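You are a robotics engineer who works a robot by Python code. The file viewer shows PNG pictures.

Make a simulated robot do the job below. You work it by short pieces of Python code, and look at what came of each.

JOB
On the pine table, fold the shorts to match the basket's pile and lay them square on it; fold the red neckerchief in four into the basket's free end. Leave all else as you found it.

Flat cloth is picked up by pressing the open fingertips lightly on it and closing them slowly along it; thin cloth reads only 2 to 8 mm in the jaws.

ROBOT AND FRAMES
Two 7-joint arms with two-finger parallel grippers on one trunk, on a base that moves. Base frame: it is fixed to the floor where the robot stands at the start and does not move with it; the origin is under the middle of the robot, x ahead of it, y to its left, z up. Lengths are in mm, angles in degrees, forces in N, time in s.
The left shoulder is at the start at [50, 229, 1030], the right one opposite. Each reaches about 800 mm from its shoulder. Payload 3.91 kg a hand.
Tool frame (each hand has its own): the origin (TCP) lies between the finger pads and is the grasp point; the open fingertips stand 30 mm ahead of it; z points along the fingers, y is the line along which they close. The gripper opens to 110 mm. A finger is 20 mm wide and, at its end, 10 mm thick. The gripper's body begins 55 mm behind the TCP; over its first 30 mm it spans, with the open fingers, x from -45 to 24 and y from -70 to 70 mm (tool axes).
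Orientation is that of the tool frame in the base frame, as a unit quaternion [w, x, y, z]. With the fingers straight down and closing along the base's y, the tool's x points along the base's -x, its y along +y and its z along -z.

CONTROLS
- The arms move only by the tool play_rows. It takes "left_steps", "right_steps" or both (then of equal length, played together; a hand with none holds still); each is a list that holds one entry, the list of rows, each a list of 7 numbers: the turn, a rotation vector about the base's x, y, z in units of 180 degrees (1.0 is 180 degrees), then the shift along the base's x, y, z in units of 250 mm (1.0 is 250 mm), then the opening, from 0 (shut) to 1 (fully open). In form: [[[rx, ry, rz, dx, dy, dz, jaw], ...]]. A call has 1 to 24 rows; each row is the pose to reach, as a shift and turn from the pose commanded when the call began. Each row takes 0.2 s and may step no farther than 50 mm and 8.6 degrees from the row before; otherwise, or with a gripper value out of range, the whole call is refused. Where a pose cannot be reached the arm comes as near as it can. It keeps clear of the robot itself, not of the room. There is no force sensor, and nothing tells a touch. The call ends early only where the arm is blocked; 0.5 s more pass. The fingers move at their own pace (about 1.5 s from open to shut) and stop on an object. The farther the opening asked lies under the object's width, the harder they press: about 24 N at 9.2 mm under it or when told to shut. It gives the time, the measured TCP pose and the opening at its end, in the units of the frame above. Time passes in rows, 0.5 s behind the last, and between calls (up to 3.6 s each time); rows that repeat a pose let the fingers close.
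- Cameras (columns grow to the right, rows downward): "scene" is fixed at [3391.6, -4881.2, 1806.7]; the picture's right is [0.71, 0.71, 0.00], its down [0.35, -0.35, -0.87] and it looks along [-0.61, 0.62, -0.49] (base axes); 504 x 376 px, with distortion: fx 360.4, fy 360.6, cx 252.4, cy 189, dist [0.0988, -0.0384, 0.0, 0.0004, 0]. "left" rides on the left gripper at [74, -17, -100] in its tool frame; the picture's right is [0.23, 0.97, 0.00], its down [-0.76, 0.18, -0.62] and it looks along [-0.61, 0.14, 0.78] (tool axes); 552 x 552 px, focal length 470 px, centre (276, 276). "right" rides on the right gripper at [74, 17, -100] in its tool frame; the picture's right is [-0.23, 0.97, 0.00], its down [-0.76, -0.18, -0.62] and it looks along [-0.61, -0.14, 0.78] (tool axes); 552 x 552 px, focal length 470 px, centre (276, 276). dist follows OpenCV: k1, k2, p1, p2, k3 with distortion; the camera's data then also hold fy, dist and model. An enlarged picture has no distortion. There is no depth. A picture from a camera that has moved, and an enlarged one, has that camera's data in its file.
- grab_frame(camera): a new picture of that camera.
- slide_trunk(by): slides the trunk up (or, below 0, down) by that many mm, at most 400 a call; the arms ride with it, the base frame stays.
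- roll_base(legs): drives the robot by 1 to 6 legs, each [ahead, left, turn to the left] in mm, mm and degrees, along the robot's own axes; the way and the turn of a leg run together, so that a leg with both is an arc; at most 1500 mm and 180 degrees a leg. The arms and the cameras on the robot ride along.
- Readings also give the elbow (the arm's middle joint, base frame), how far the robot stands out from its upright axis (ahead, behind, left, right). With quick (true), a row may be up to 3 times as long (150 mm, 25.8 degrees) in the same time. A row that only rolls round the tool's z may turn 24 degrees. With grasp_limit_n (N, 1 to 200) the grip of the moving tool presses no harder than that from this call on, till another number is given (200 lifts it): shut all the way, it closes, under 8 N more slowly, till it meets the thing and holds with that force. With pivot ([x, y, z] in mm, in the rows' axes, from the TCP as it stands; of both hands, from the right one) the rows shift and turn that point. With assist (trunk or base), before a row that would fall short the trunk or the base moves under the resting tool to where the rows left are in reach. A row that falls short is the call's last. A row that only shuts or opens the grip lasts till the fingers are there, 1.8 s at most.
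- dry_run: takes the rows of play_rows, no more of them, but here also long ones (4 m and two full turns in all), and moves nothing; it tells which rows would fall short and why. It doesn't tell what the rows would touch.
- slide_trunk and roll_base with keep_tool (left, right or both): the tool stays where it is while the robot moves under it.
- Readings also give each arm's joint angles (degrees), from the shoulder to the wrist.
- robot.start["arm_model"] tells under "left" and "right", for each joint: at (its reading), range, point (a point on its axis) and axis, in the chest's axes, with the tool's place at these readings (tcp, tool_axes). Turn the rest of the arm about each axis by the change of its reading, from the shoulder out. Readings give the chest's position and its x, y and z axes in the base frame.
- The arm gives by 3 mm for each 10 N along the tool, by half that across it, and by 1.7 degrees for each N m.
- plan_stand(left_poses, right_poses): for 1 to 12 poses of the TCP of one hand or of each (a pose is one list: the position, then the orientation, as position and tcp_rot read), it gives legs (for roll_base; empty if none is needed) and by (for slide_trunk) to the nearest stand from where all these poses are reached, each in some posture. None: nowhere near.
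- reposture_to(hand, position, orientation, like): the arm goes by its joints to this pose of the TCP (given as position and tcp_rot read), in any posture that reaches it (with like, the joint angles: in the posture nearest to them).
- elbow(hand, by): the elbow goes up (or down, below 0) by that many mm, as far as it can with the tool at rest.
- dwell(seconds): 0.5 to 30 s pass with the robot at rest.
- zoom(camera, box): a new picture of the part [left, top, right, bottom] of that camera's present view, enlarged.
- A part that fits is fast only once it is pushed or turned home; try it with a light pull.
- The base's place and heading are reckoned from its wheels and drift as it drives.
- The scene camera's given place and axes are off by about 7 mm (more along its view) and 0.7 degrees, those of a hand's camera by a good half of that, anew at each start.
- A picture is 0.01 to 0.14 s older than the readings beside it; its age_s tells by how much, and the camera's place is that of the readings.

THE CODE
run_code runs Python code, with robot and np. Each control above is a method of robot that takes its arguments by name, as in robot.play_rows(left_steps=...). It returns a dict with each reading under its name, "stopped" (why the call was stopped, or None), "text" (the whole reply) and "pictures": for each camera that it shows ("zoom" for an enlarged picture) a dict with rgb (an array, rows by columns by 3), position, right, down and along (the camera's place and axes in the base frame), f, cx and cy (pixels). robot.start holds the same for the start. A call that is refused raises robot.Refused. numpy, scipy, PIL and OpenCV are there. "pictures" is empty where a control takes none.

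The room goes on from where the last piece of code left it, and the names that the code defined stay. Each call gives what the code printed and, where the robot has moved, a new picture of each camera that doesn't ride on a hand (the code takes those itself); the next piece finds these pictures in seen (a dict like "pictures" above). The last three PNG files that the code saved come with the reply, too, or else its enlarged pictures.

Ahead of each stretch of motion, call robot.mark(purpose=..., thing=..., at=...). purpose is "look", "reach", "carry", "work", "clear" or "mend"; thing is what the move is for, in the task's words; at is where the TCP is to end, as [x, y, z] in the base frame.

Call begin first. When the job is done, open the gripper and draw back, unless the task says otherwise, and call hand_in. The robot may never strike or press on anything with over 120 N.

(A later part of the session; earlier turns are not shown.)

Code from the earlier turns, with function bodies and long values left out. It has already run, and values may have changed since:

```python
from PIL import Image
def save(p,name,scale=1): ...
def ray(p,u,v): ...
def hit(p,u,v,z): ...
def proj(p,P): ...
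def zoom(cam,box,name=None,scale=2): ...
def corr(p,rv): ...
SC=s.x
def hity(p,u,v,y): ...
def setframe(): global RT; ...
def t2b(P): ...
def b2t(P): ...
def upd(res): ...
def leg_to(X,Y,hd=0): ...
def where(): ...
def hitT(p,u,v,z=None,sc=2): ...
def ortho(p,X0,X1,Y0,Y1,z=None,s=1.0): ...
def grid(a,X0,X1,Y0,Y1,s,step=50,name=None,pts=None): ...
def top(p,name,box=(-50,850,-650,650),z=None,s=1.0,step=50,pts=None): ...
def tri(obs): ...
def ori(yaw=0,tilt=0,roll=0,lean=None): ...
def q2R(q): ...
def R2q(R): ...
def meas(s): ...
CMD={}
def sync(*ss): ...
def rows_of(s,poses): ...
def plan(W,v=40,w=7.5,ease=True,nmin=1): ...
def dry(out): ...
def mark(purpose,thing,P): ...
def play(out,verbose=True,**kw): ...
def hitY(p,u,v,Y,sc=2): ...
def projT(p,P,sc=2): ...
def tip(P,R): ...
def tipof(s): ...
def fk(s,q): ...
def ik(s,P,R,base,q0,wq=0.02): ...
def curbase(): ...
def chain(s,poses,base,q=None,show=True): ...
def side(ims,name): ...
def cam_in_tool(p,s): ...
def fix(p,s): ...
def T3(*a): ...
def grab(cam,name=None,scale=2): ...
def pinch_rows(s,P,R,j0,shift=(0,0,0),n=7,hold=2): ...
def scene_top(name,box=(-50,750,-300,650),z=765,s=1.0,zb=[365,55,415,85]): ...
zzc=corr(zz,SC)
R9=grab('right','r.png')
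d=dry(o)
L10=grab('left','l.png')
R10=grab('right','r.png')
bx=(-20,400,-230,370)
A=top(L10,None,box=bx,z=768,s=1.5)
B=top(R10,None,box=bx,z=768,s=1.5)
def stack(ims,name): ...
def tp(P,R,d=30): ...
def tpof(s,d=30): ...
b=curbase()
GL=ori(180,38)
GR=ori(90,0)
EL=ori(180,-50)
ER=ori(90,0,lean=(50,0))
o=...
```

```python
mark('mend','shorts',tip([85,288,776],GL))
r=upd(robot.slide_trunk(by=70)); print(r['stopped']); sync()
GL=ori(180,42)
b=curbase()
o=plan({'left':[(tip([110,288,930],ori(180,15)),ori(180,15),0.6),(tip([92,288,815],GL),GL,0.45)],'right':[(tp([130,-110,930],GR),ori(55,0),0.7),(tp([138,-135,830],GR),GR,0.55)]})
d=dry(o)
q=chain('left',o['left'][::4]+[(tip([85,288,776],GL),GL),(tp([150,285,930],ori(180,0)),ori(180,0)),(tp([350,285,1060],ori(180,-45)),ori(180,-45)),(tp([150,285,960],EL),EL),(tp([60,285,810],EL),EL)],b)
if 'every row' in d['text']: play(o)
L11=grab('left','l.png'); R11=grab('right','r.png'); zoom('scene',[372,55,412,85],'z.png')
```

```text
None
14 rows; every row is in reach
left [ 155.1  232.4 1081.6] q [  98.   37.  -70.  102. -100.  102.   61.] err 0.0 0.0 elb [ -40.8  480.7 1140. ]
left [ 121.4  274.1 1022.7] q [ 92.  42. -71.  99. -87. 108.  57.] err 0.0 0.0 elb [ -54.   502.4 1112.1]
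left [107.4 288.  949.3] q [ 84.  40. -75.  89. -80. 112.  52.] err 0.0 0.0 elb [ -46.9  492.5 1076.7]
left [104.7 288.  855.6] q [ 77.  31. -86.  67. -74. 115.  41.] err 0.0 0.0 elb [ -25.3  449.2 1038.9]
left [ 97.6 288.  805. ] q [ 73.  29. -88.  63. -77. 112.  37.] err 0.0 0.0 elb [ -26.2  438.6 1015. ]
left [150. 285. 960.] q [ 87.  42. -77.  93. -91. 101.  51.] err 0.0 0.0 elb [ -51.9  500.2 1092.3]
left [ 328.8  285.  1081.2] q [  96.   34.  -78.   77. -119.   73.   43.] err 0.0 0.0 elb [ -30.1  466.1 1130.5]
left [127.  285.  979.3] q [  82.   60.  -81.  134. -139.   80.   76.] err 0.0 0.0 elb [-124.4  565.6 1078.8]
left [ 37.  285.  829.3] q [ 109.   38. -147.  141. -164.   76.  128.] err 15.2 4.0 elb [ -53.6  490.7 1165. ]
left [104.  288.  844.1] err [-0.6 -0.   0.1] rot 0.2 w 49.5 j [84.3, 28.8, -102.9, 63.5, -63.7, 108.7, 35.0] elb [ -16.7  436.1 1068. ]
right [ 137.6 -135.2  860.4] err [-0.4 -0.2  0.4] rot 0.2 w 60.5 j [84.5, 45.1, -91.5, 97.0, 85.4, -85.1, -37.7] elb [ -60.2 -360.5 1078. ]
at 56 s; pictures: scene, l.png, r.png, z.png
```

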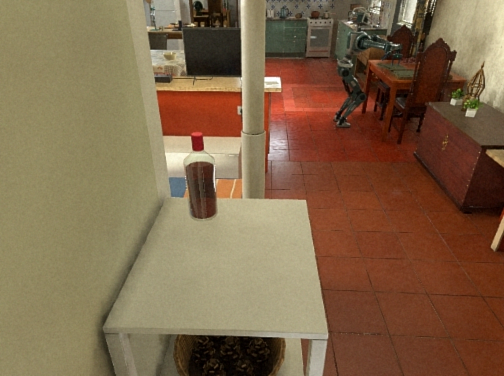

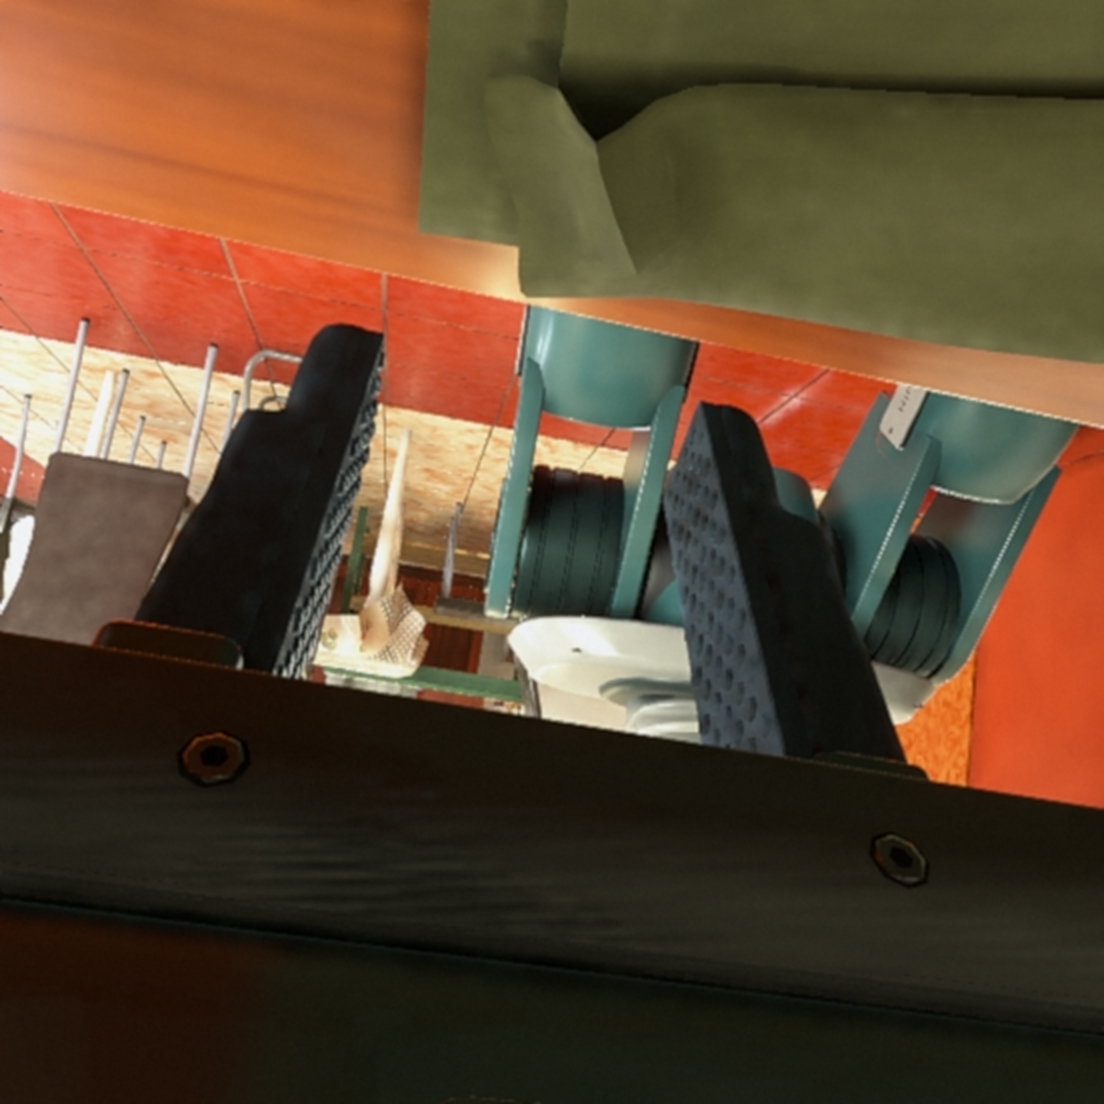

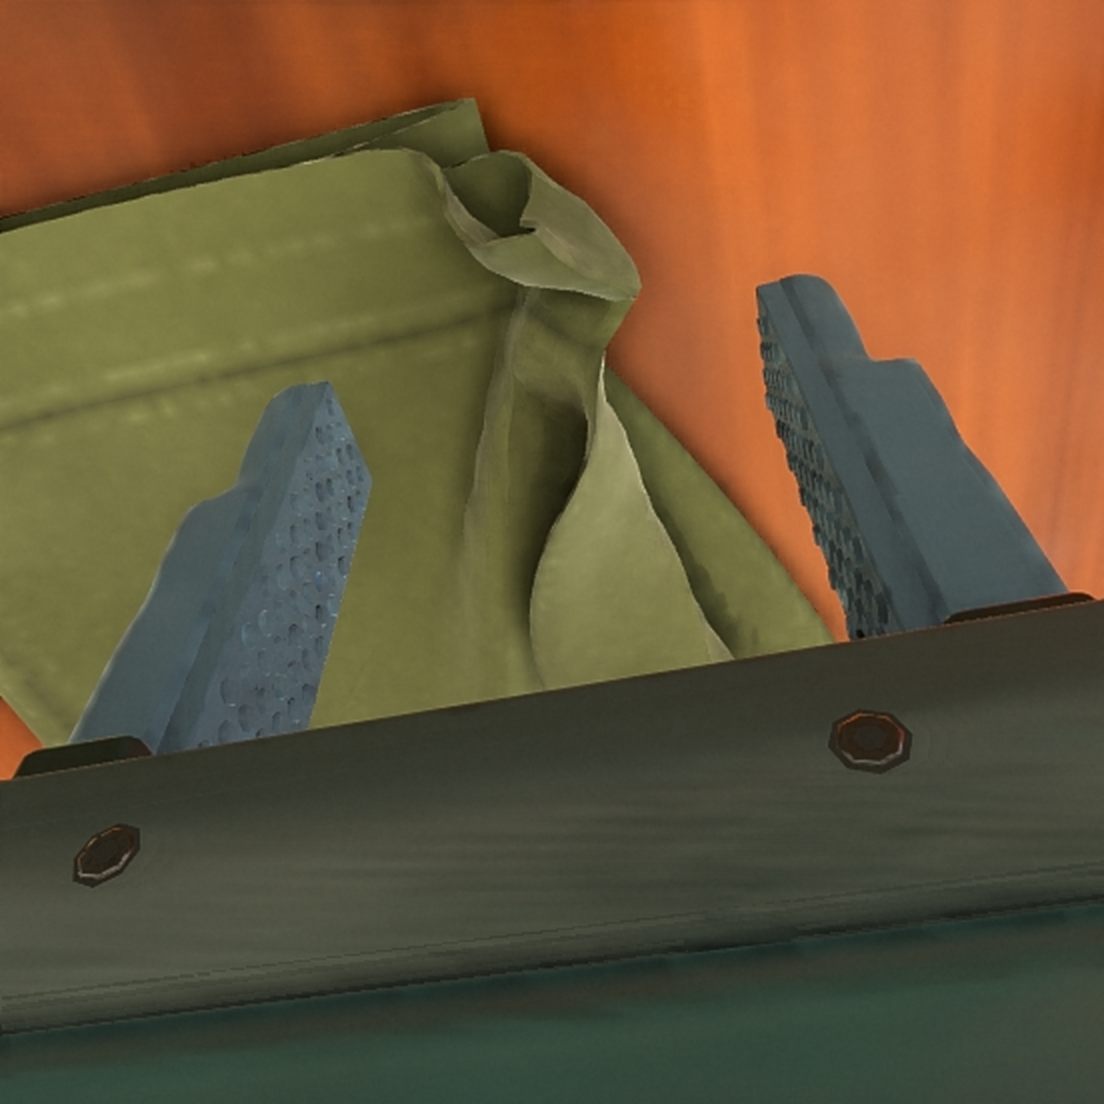

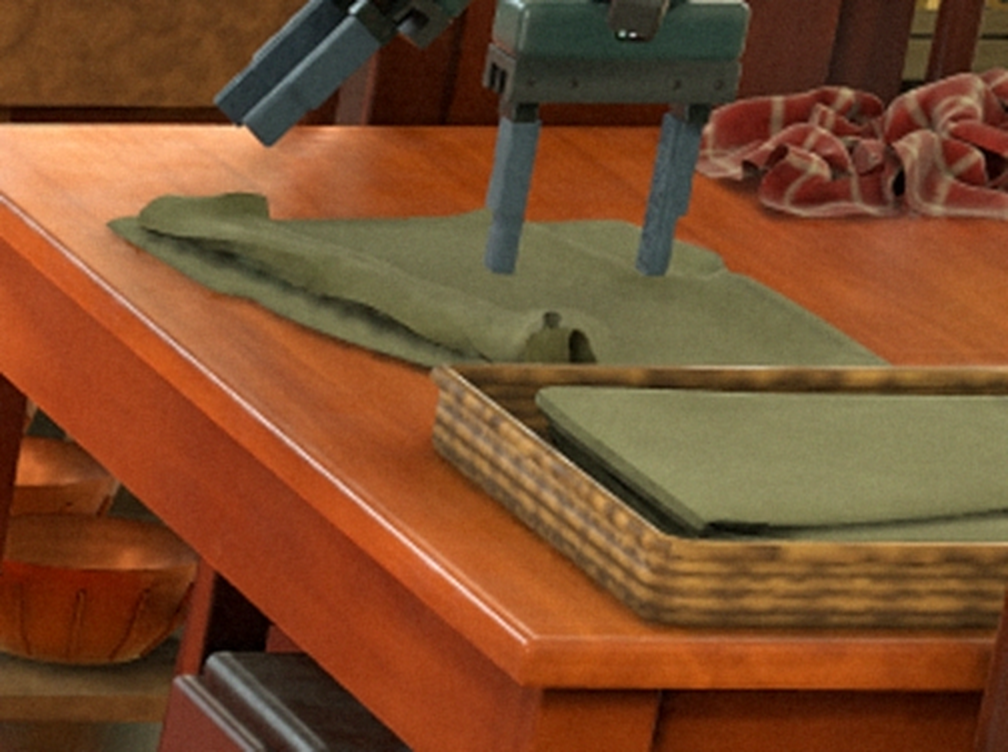

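```python
print('L peak',tri([(L10,299,517),(L11,596,140)]),'corner',tri([(L10,255,523),(L11,492,82)]),'bottom corner',hitT(L11,419,232,764))
print('R notch',tri([(R10,299,345),(R11,612,302),(R9,510,230)]),'bottom corner',tri([(R9,381,224),(R11,473,98)]))
print([hitT(R11,u,v,z) for u,v,z in[(535,227,795),(640,292,785),(603,360,790),(440,170,780),(520,152,780)]])
```

```text
L peak (array([102.7, 286.9, 785.4]), [0.2, 0.2]) corner (array([ 94.7, 304.2, 774.7]), [0.2, 0.2]) bottom corner [ 19.9 315.2 764. ]
R notch (array([ 127.2, -132.8,  797.4]), [1.0, 0.7, 0.3]) bottom corner (array([ 147.1, -164.4,  763.8]), [0.3, 0.3])
[array([ 138.6, -148.1,  795. ]), array([ 122.7, -127.8,  785. ]), array([ 132.2, -117.7,  790. ]), array([ 154.6, -157.1,  780. ]), array([ 139.4, -156.9,  780. ])]
at 56 s; pictures: none, as the robot has not moved
```

```python
o=plan({'left':[(tip([90,286,771],GL),GL,0.42)],'right':[(tp([138,-137,780],GR),GR,0.5)]},v=14)
play(o)
o={'left':[(CMD['left'][0],GL,j) for j in(0.33,0.24,0.15,0.06,0,0)],'right':[(CMD['right'][0],GR,j) for j in(0.39,0.28,0.17,0.06,0,0)]}
play(o)
o=plan({'left':[(tp([98,285,830],ori(180,30)),ori(180,30),0)],'right':[(tp([150,-137,815],GR),GR,0)]},v=16)
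play(o)
L12=grab('left','l.png'); R12=grab('right','r.png'); zoom('scene',[372,50,412,80],'z.png')
```

```text
left [102.4 286.7 800.9] err [-0.3  0.7  0.9] rot 0.3 w 46.8 j [80.0, 26.6, -103.9, 59.6, -65.9, 105.3, 32.2] elb [ -15.9  425.5 1046. ]
right [ 137.5 -137.3  810. ] err [-0.5 -0.3  0. ] rot 0.2 w 55.2 j [79.2, 44.3, -93.2, 94.7, 81.3, -80.0, -38.4] elb [ -61.  -356.7 1055.1]
left [102.6 285.8 801.1] err [ 0.  -0.2  1.1] rot 0.4 w 7.8 j [79.9, 26.5, -103.8, 59.5, -65.8, 105.3, 32.2] elb [ -15.9  425.5 1046. ]
right [ 137.3 -137.   810.1] err [-0.7  0.   0.1] rot 0.2 w 3.2 j [79.2, 44.3, -93.2, 94.8, 81.2, -80.0, -38.3] elb [ -61.  -356.7 1055.1]
left [113.1 285.1 856.8] err [0.1 0.1 0.8] rot 0.2 w 3.5 j [87.8, 33.8, -101.3, 74.4, -69.2, 100.4, 39.9] elb [ -28.3  459.7 1086. ]
right [ 149.8 -136.7  845.5] err [-0.2  0.3  0.5] rot 0.2 w 3.2 j [82.3, 43.6, -90.9, 93.3, 84.0, -84.1, -39.8] elb [ -56.1 -353.2 1068. ]
at 71 s; pictures: scene, l.png, r.png, z.png
```

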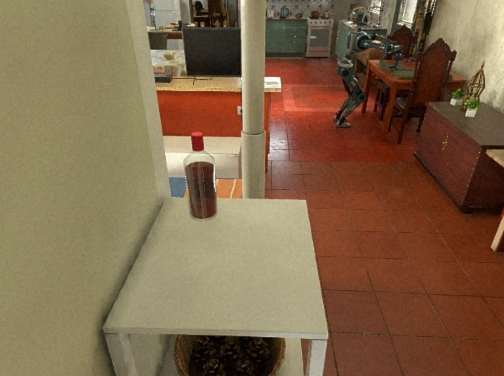

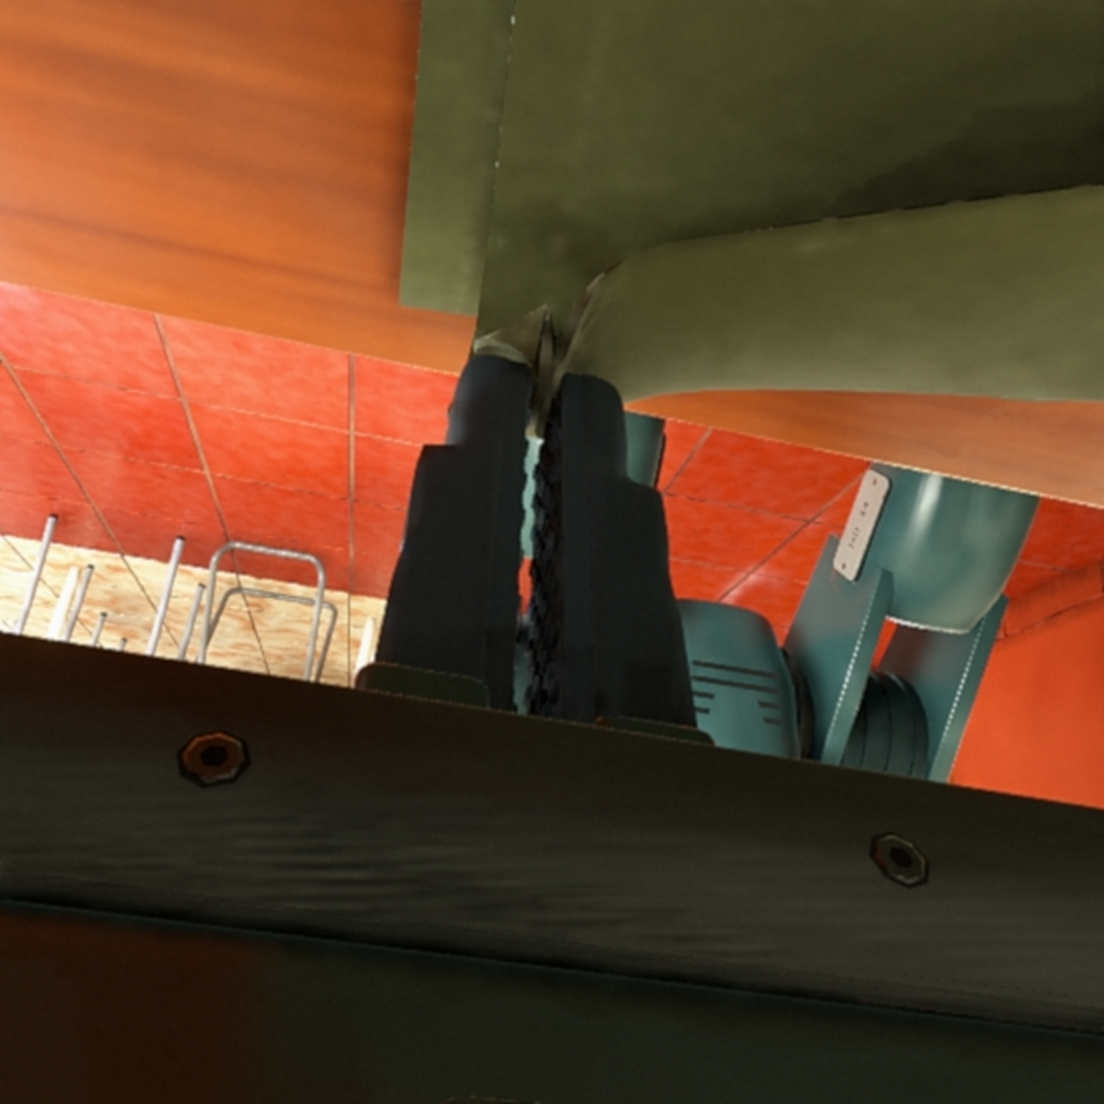

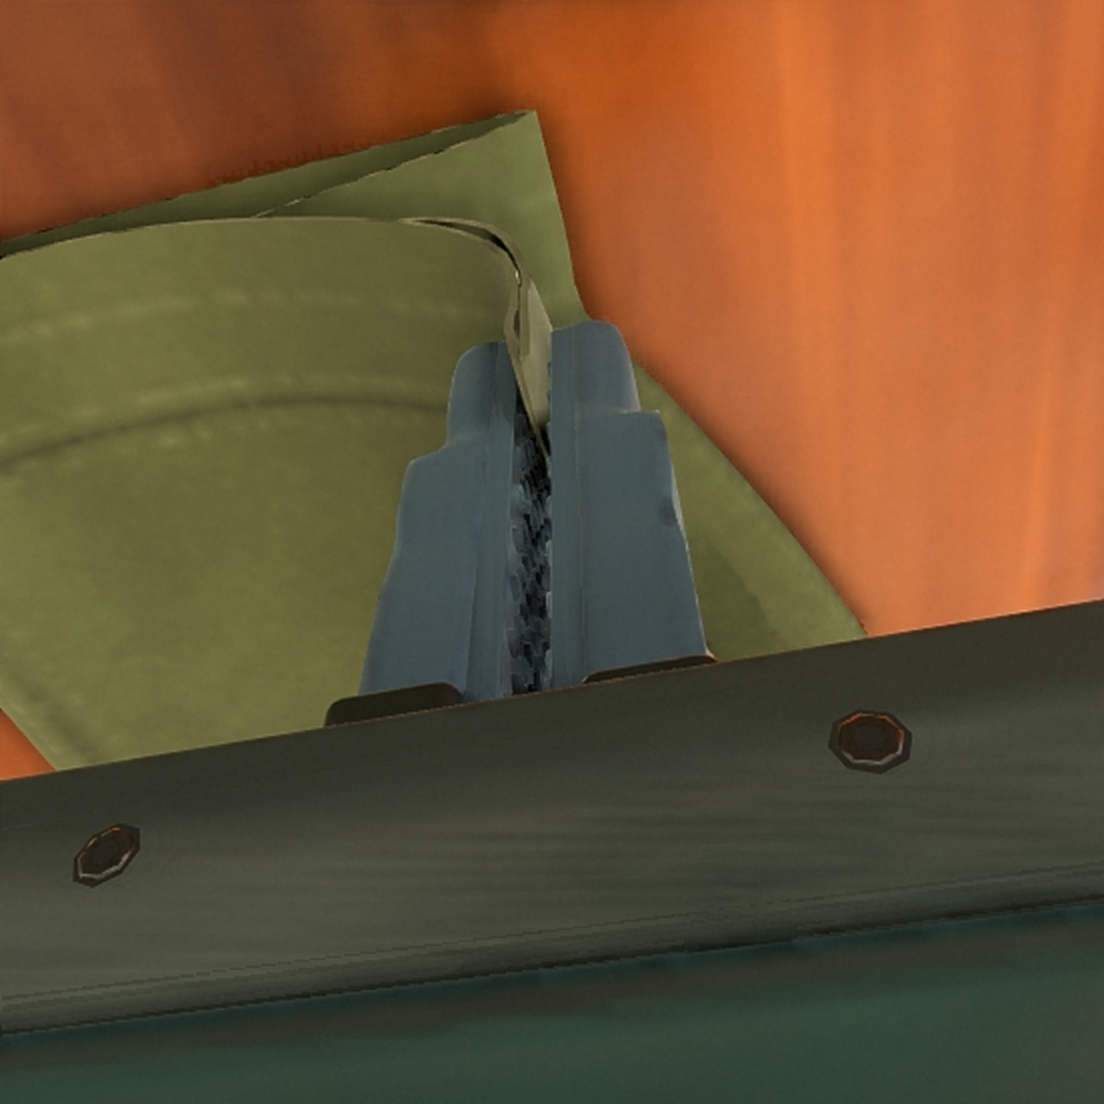

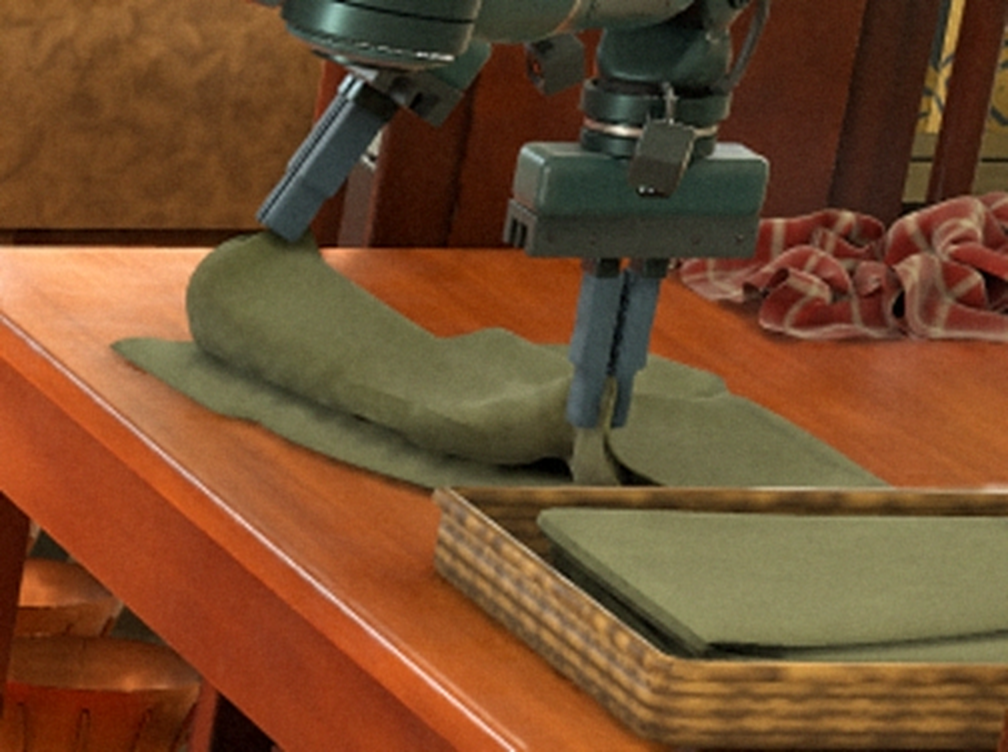

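```python
AL=ori(180,-52); AR=ori(90,0,lean=(35,0))
o=plan({'left':[(tp([190,284,950],ori(180,0)),ori(180,0),0),(tp([300,283,1035],ori(180,-35)),ori(180,-35),0),(tp([362,283,1055],AL),AL,0)],
        'right':[(tp([220,-137,880],GR),ori(90,0,lean=(10,0)),0),(tp([305,-137,925],AR),ori(90,0,lean=(25,0)),0),(tp([352,-137,935],AR),AR,0)]},v=32)
d=dry(o)
if 'every row' in d['text']: play(o)
L13=grab('left','l.png'); R13=grab('right','r.png'); zoom('scene',[365,30,435,82],'z.png')
```

```text
13 rows; every row is in reach
left [ 338.1  282.5 1073.9] err [-0.2 -0.5  0.4] rot 0.2 w 3.5 j [105.3, 36.5, -97.3, 80.1, -117.6, 57.6, 53.3] elb [ -44.3  472.4 1166. ]
right [ 334.9 -136.4  959.3] err [ 0.1  0.6 -0.3] rot 0.4 w 3.2 j [91.2, 33.2, -89.2, 71.0, 67.7, -64.6, -47.3] elb [ -22.3 -306.8 1106. ]
at 76 s; pictures: scene, l.png, r.png, z.png
```

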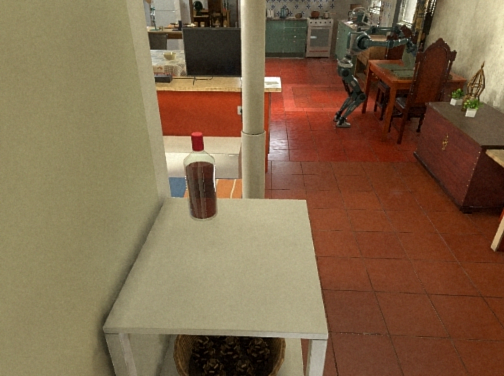

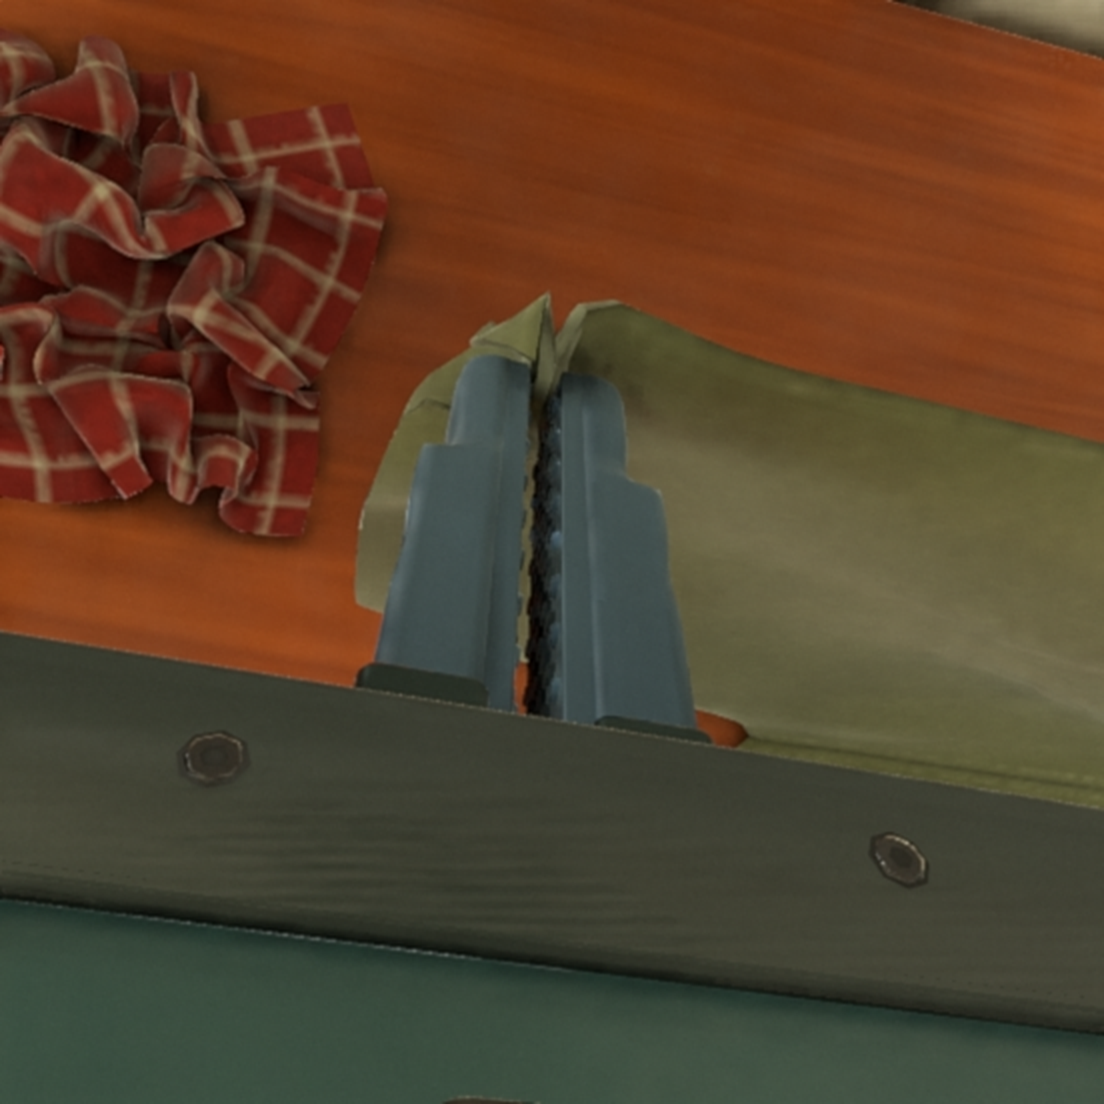

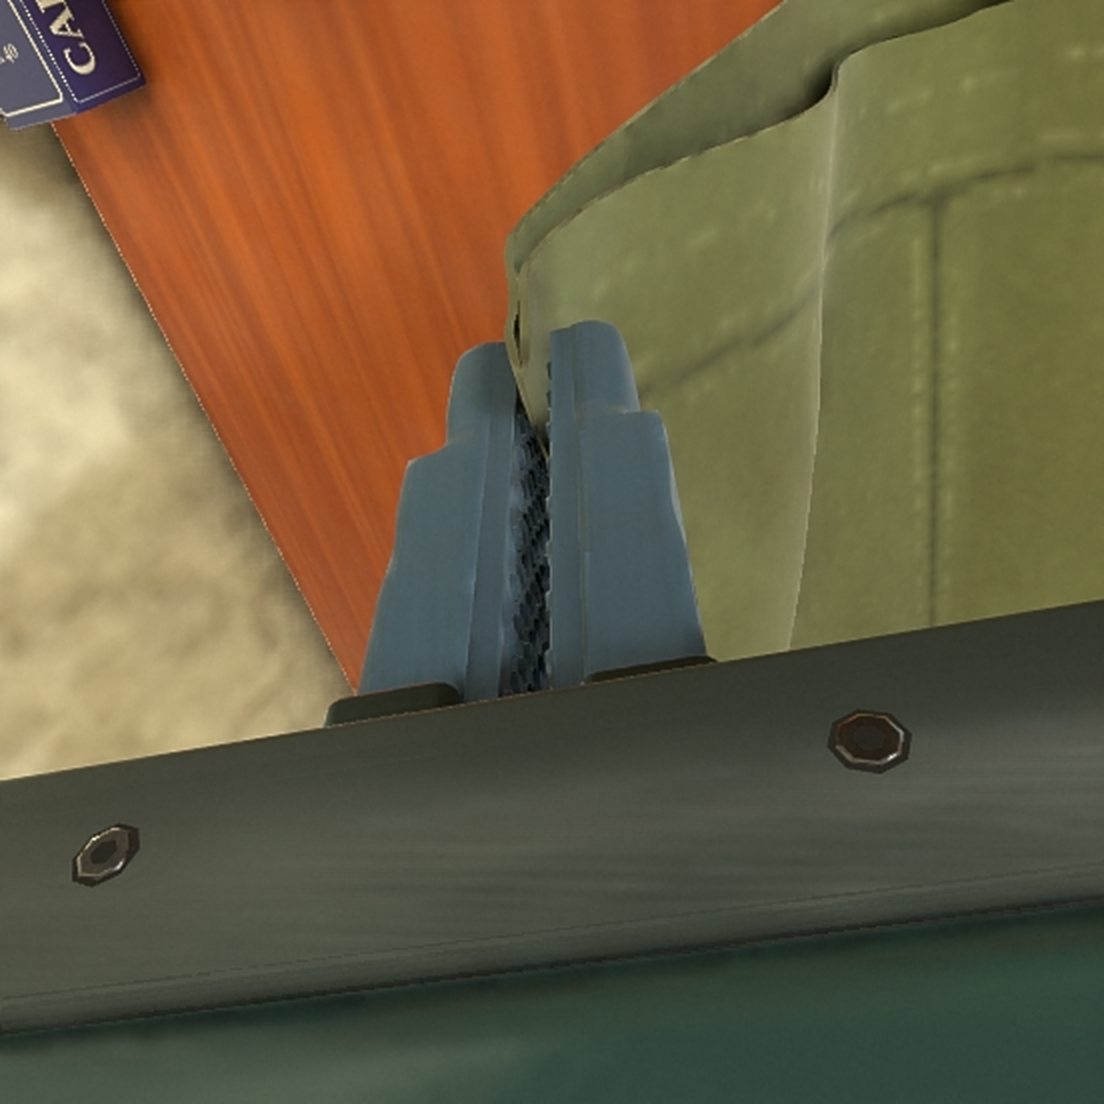

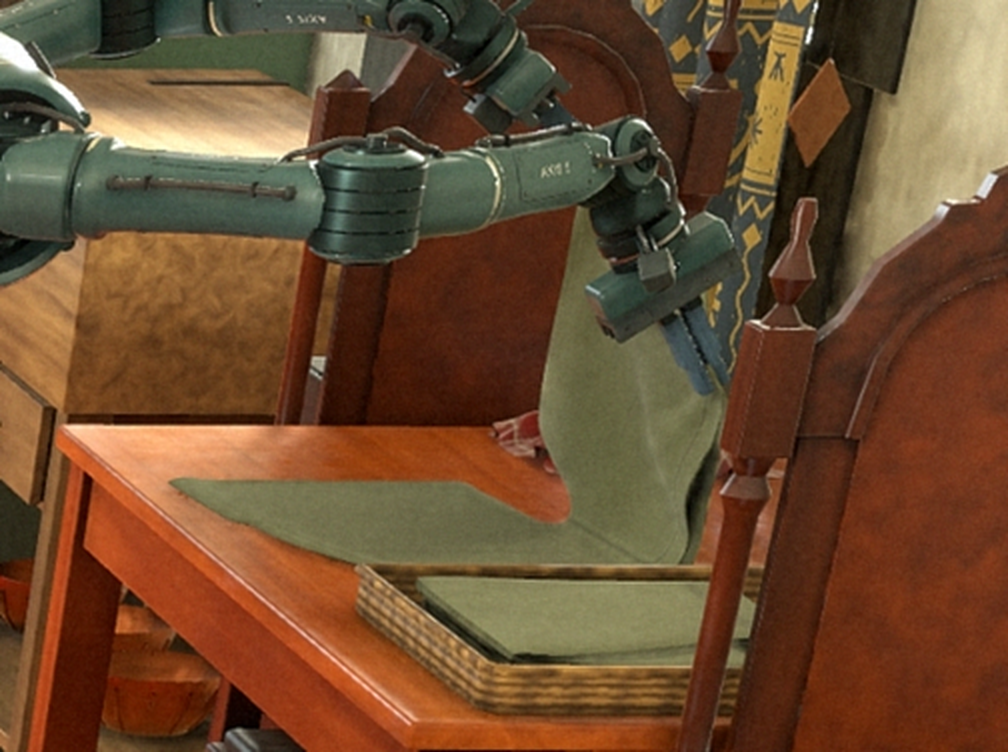

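```python
EL=ori(180,-52); ER=ori(90,0,lean=(50,0))
o=plan({'left':[(tp([270,285,1010],EL),EL,0),(tp([185,287,935],EL),EL,0),(tp([128,288,850],EL),EL,0)],
        'right':[(tp([295,-137,905],AR),ori(90,0,lean=(42,0)),0),(tp([240,-137,862],ER),ER,0),(tp([205,-137,815],ER),ER,0)]},v=30)
d=dry(o)
mark('work','shorts',tp([75,288,805],EL))
if 'every row' in d['text']: play(o)
L14=grab('left','l.png'); R14=grab('right','r.png'); z14=corr(zoom('scene',[372,52,412,82],'z.png'),SC)
```

```text
12 rows; every row is in reach
left [104.7 287.6 870.2] err [ 0.3 -0.4  1.7] rot 0.4 w 3.5 j [94.7, 57.5, -121.8, 134.0, -164.2, 68.4, 100.7] elb [-116.6  556.  1104.1]
right [ 181.9 -136.6  834.3] err [-0.1  0.4  0. ] rot 0.3 w 3.2 j [72.4, 53.3, -96.9, 115.3, 19.4, -62.3, -4.8] elb [-101.2 -391.4 1037. ]
at 80 s; pictures: scene, l.png, r.png, z.png
```

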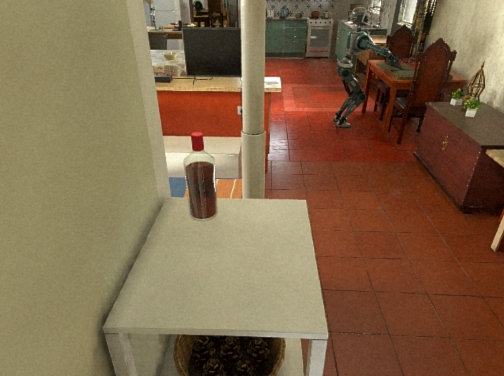

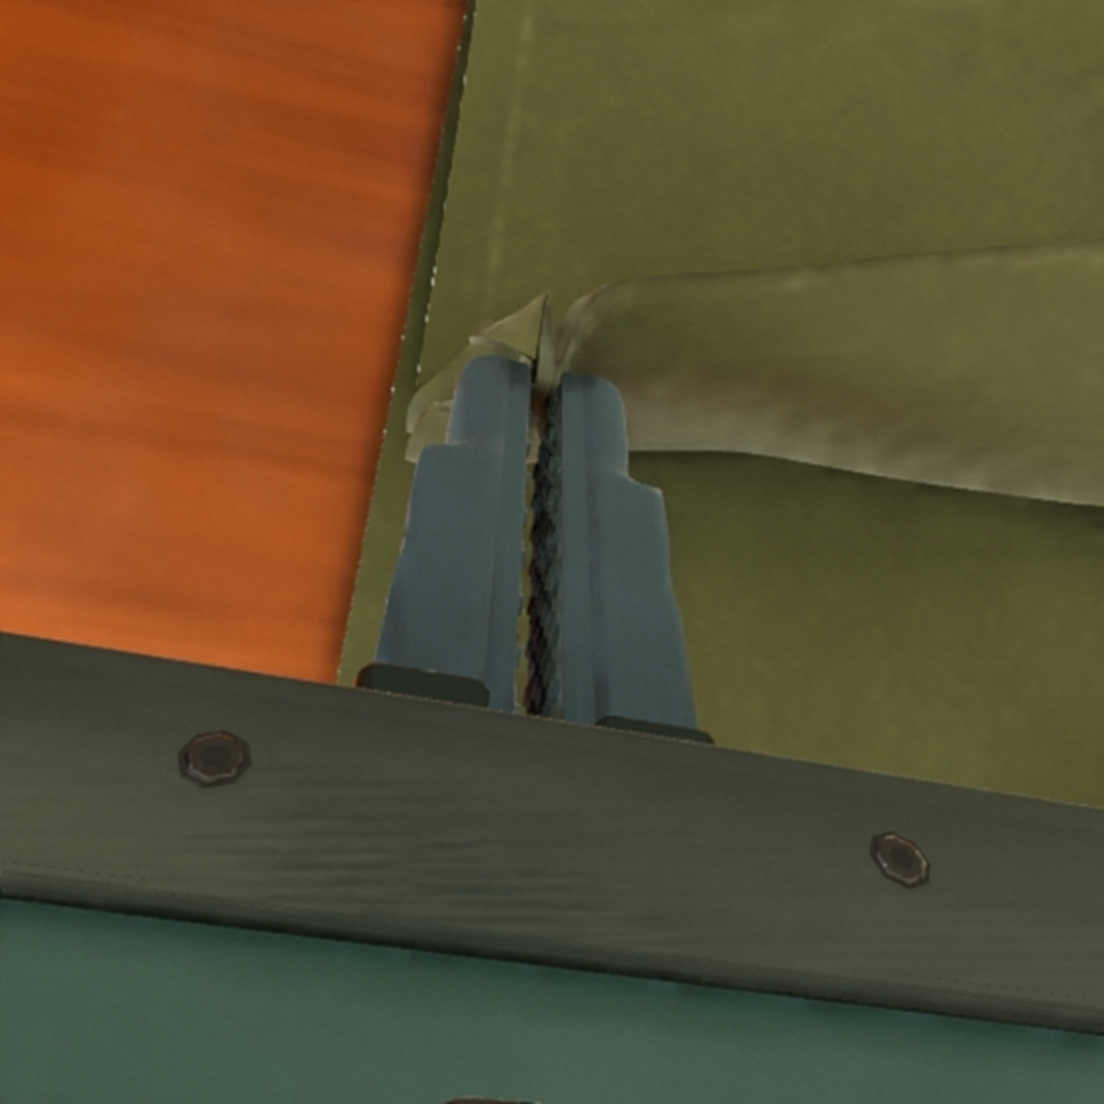

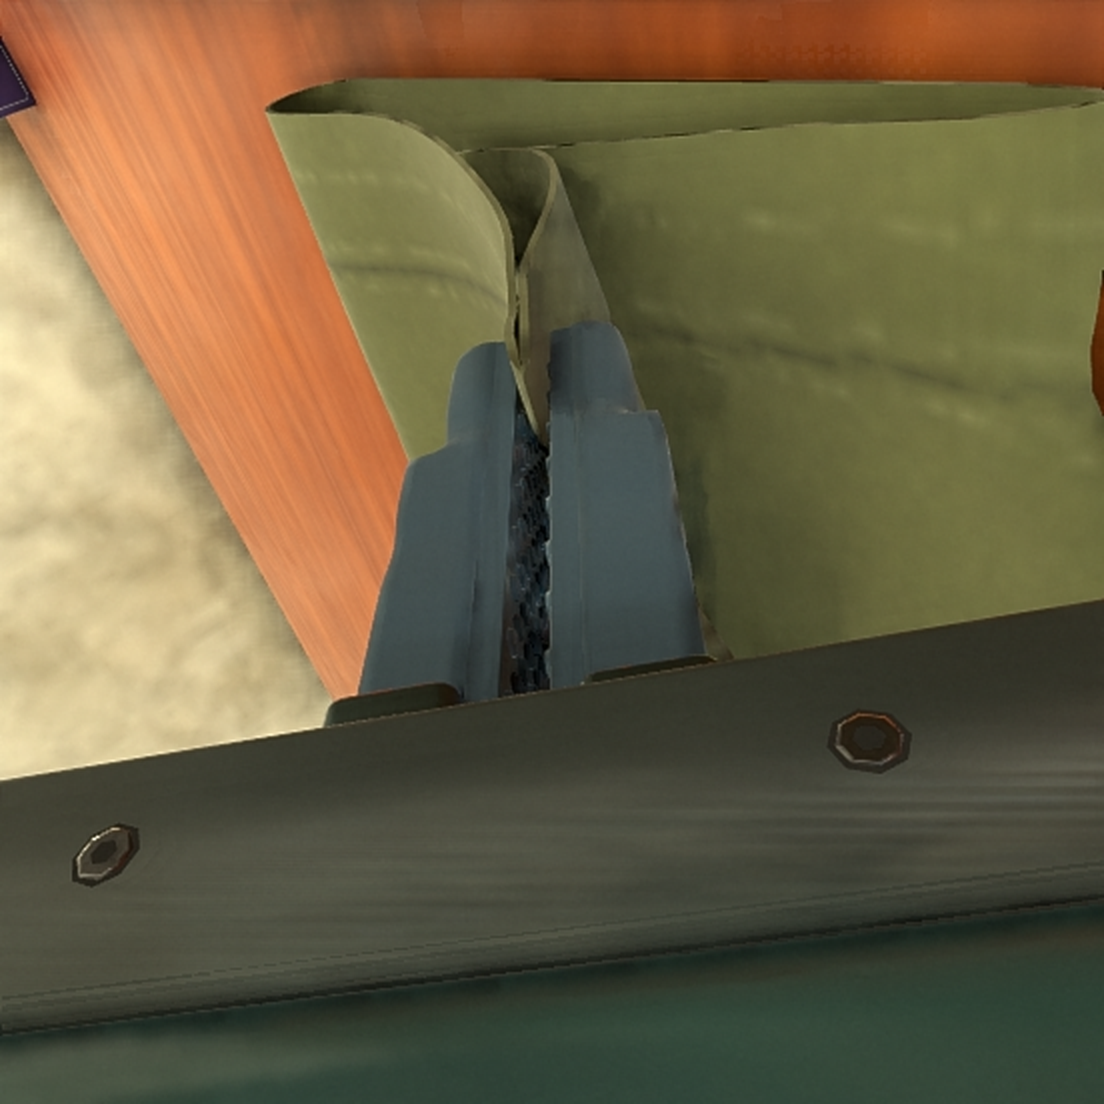

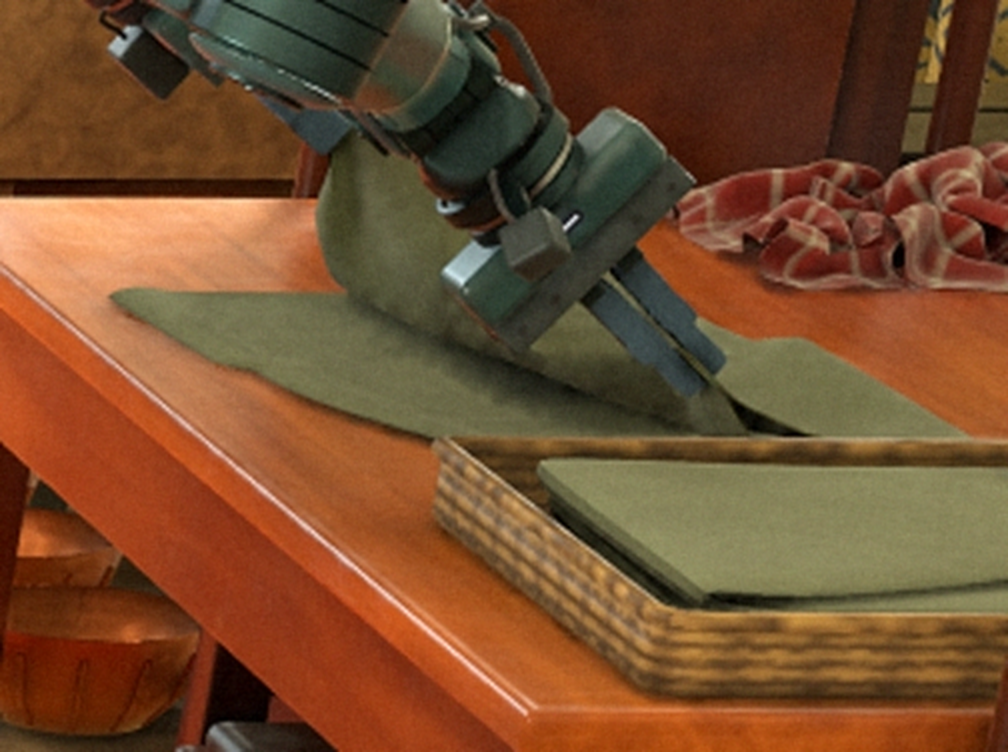

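```python
print('now',[hitT(z14,u,v,775) for u,v in[(805,340),(880,385),(960,432)]])
print('before',[hitT(zzc,u,v,775) for u,v in[(730,272),(800,312),(885,365)]])
print('waist fold',hitT(R14,270,110,772),hitT(R14,400,460,772),'seam end',hitT(R14,340,266,775))
print('left',[hitT(L14,u,v,770) for u,v in[(475,5),(422,370),(340,680),(463,5)]])
print([hitY(z14,u,v,300) for u,v in [(318,215),(345,288),(330,160),(352,130)]])
```

```text
now [array([347.7, 117.8, 775. ]), array([348.9,   4.8, 775. ]), array([ 351. , -108.4,  775. ])]
before [array([304.7, 106.1, 775. ]), array([308.2,   6.1, 775. ]), array([ 308.9, -120.9,  775. ])]
waist fold [ 374.7 -157.5  772. ] [382.6 -34.1 772. ] seam end [ 361.4 -114.3  775. ]
left [array([278.3, 314.9, 770. ]), array([167.7, 310.2, 770. ]), array([ 87.8, 315.1, 770. ]), array([277.3, 318.2, 770. ])]
[array([138.4, 300. , 805.6]), array([159.6, 300. , 766.9]), array([140.1, 300. , 834.5]), array([149.4, 300. , 850.1])]
at 80 s; pictures: none, as the robot has not moved
```

```python
for t in (52,46,40):
    E2=ori(180,-t)
    o=plan({'left':[(tp([97,289,812],E2),E2,0),(tp([72,290,790],E2),E2,0),(tp([60,290,782],E2),E2,0)],
        'right':[(tp([185,-138,796],ER),ER,0),(tp([170,-139,786],ER),ER,0),(tp([164,-139,783],ER),ER,0)]},v=16)
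    dry(o)
b=curbase()
for db,dz in((0,0),(-60,0),(-120,0),(-60,-70),(-120,-70)):
  for t in (50,60):
    E2=ori(180,-t); print(db,dz,t,end=' ')
    chain('left',[(tp([60,290,782],E2),E2)],(b[0]+db,b[1],b[2],b[3]+dz),np.array([50,55,-58,135,-147,92,71.]))
```

```text
8 rows; left hand would fall short: row 1, 2, 3, 4, 5, 6, 7, 8 (row 1: joint 5 at its end (1 is at the shoulder); short by 10.0 mm and 1.0 degrees; another posture of the arm reaches the last pose; with assist the robot looks for a place from which the rows are in reach)
7 rows; left hand would fall short: row 4, 5, 6, 7 (row 4: joint 5 at its end (1 is at the shoulder); short by 16.0 mm and 0.0 degrees; another posture of the arm reaches the last pose; with assist the robot looks for a place from which the rows are in reach)
7 rows; every row is in reach
0 0 50 left [ 37.  290.  801.3] q [ 105.   35. -147.  137. -164.   76.  130.] err 22.5 6.0 elb [ -40.2  477.3 1150.3]
0 0 60 left [ 34. 290. 797.] q [ -27.  -23.   10.  136. -164.   49.  -34.] err 9.0 2.5 elb [-408.7  188.   836.3]
-60 0 50 left [ 37.  290.  801.3] q [ 106.   37. -146.  127. -164.   65.  125.] err 13.2 4.1 elb [-107.6  487.  1153.3]
-60 0 60 left [ 34. 290. 797.] q [ -14.  -23.   15.  127. -164.   52.  -36.] err 14.3 4.3 elb [-405.5  189.7  816.5]
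-120 0 50 left [ 37.  290.  801.3] q [  90.   48. -124.  116. -164.   59.  104.] err 4.9 1.7 elb [-195.5  526.3 1088.4]
-120 0 60 left [ 34. 290. 797.] q [ 105.   27. -147.  116. -164.   65.  132.] err 25.1 8.2 elb [-139.9  440.  1156.4]
-60 -70 50 left [ 37.  290.  801.3] q [  46.   60.  -67.  135. -164.   77.   74.] err 0.0 0.0 elb [-227.8  565.9  915.4]
-60 -70 60 left [ 34. 290. 797.] q [ 116.   36. -147.  136. -164.   74.  129.] err 20.3 5.6 elb [-116.3  480.8 1126.2]
-120 -70 50 left [ 37.  290.  801.3] q [  47.   53.  -62.  123. -160.   73.   67.] err 0.0 0.0 elb [-265.   545.7  900. ]
-120 -70 60 left [ 34. 290. 797.] q [ 115.   36. -146.  125. -164.   63.  125.] err 13.4 4.3 elb [-175.2  481.3 1122.5]
at 80 s; pictures: scene
```

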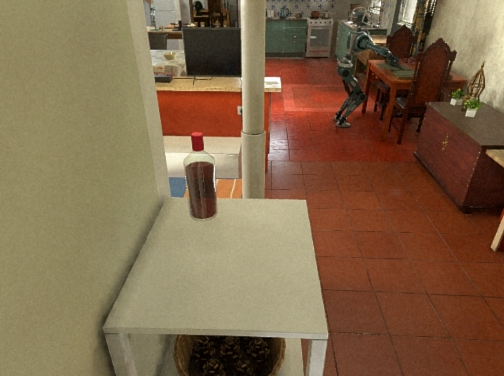

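```python
best=None
for t,ro in ((52,12),(52,18),(48,14),(45,12),(40,0)):
    E2=ori(180,-t,ro)
    o=plan({'left':[(tp([97,289,812],E2),E2,0),(tp([72,290,790],E2),E2,0),(tp([60,290,783],E2),E2,0)],
        'right':[(tp([185,-138,796],ER),ER,0),(tp([170,-139,786],ER),ER,0),(tp([164,-139,783],ER),ER,0)]},v=16)
    d=dry(o)
    if 'every row' in d['text']: best=(t,ro); break
print(best,E2.as_matrix()[:,2]*100)
if best: play(o)
L15=grab('left','l.png'); R15=grab('right','r.png'); z15=corr(zoom('scene',[372,52,412,82],'z.png'),SC)
```

```text
8 rows; left hand would fall short: row 1, 2, 3, 4, 5, 6, 7, 8 (row 1: joint 5 at its end (1 is at the shoulder); short by 10.0 mm and 2.0 degrees; another posture of the arm reaches the last pose; with assist the robot looks for a place from which the rows are in reach)
8 rows; left hand would fall short: row 1, 2, 3, 4, 5 (row 1: joint 5 at its end (1 is at the shoulder); short by 10.0 mm and 3.0 degrees; another posture of the arm reaches the last pose; with assist the robot looks for a place from which the rows are in reach)
7 rows; left hand would fall short: row 1, 2 (row 1: joint 5 at its end (1 is at the shoulder); short by 11.0 mm and 3.0 degrees; another posture of the arm reaches the last pose; with assist the robot looks for a place from which the rows are in reach)
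7 rows; left hand would fall short: row 1 (row 1: joint 5 at its end (1 is at the shoulder); short by 11.0 mm and 3.0 degrees; another posture of the arm reaches the last pose; with assist the robot looks for a place from which the rows are in reach)
7 rows; every row is in reach
(40, 0) [ 64.3  -0.  -76.6]
left [ 40.5 290.5 806.3] err [-0.2  0.5  0.3] rot 0.2 w 3.5 j [84.9, 59.6, -122.5, 137.1, -163.5, 69.4, 100.3] elb [-127.2  562.1 1074. ]
right [ 141.5 -138.4  802.1] err [ 0.4  0.6 -0.2] rot 0.5 w 3.2 j [66.4, 55.6, -98.6, 120.2, 10.6, -64.2, 0.6] elb [-117.4 -399.4 1019.9]
at 82 s; pictures: scene, l.png, r.png, z.png
```

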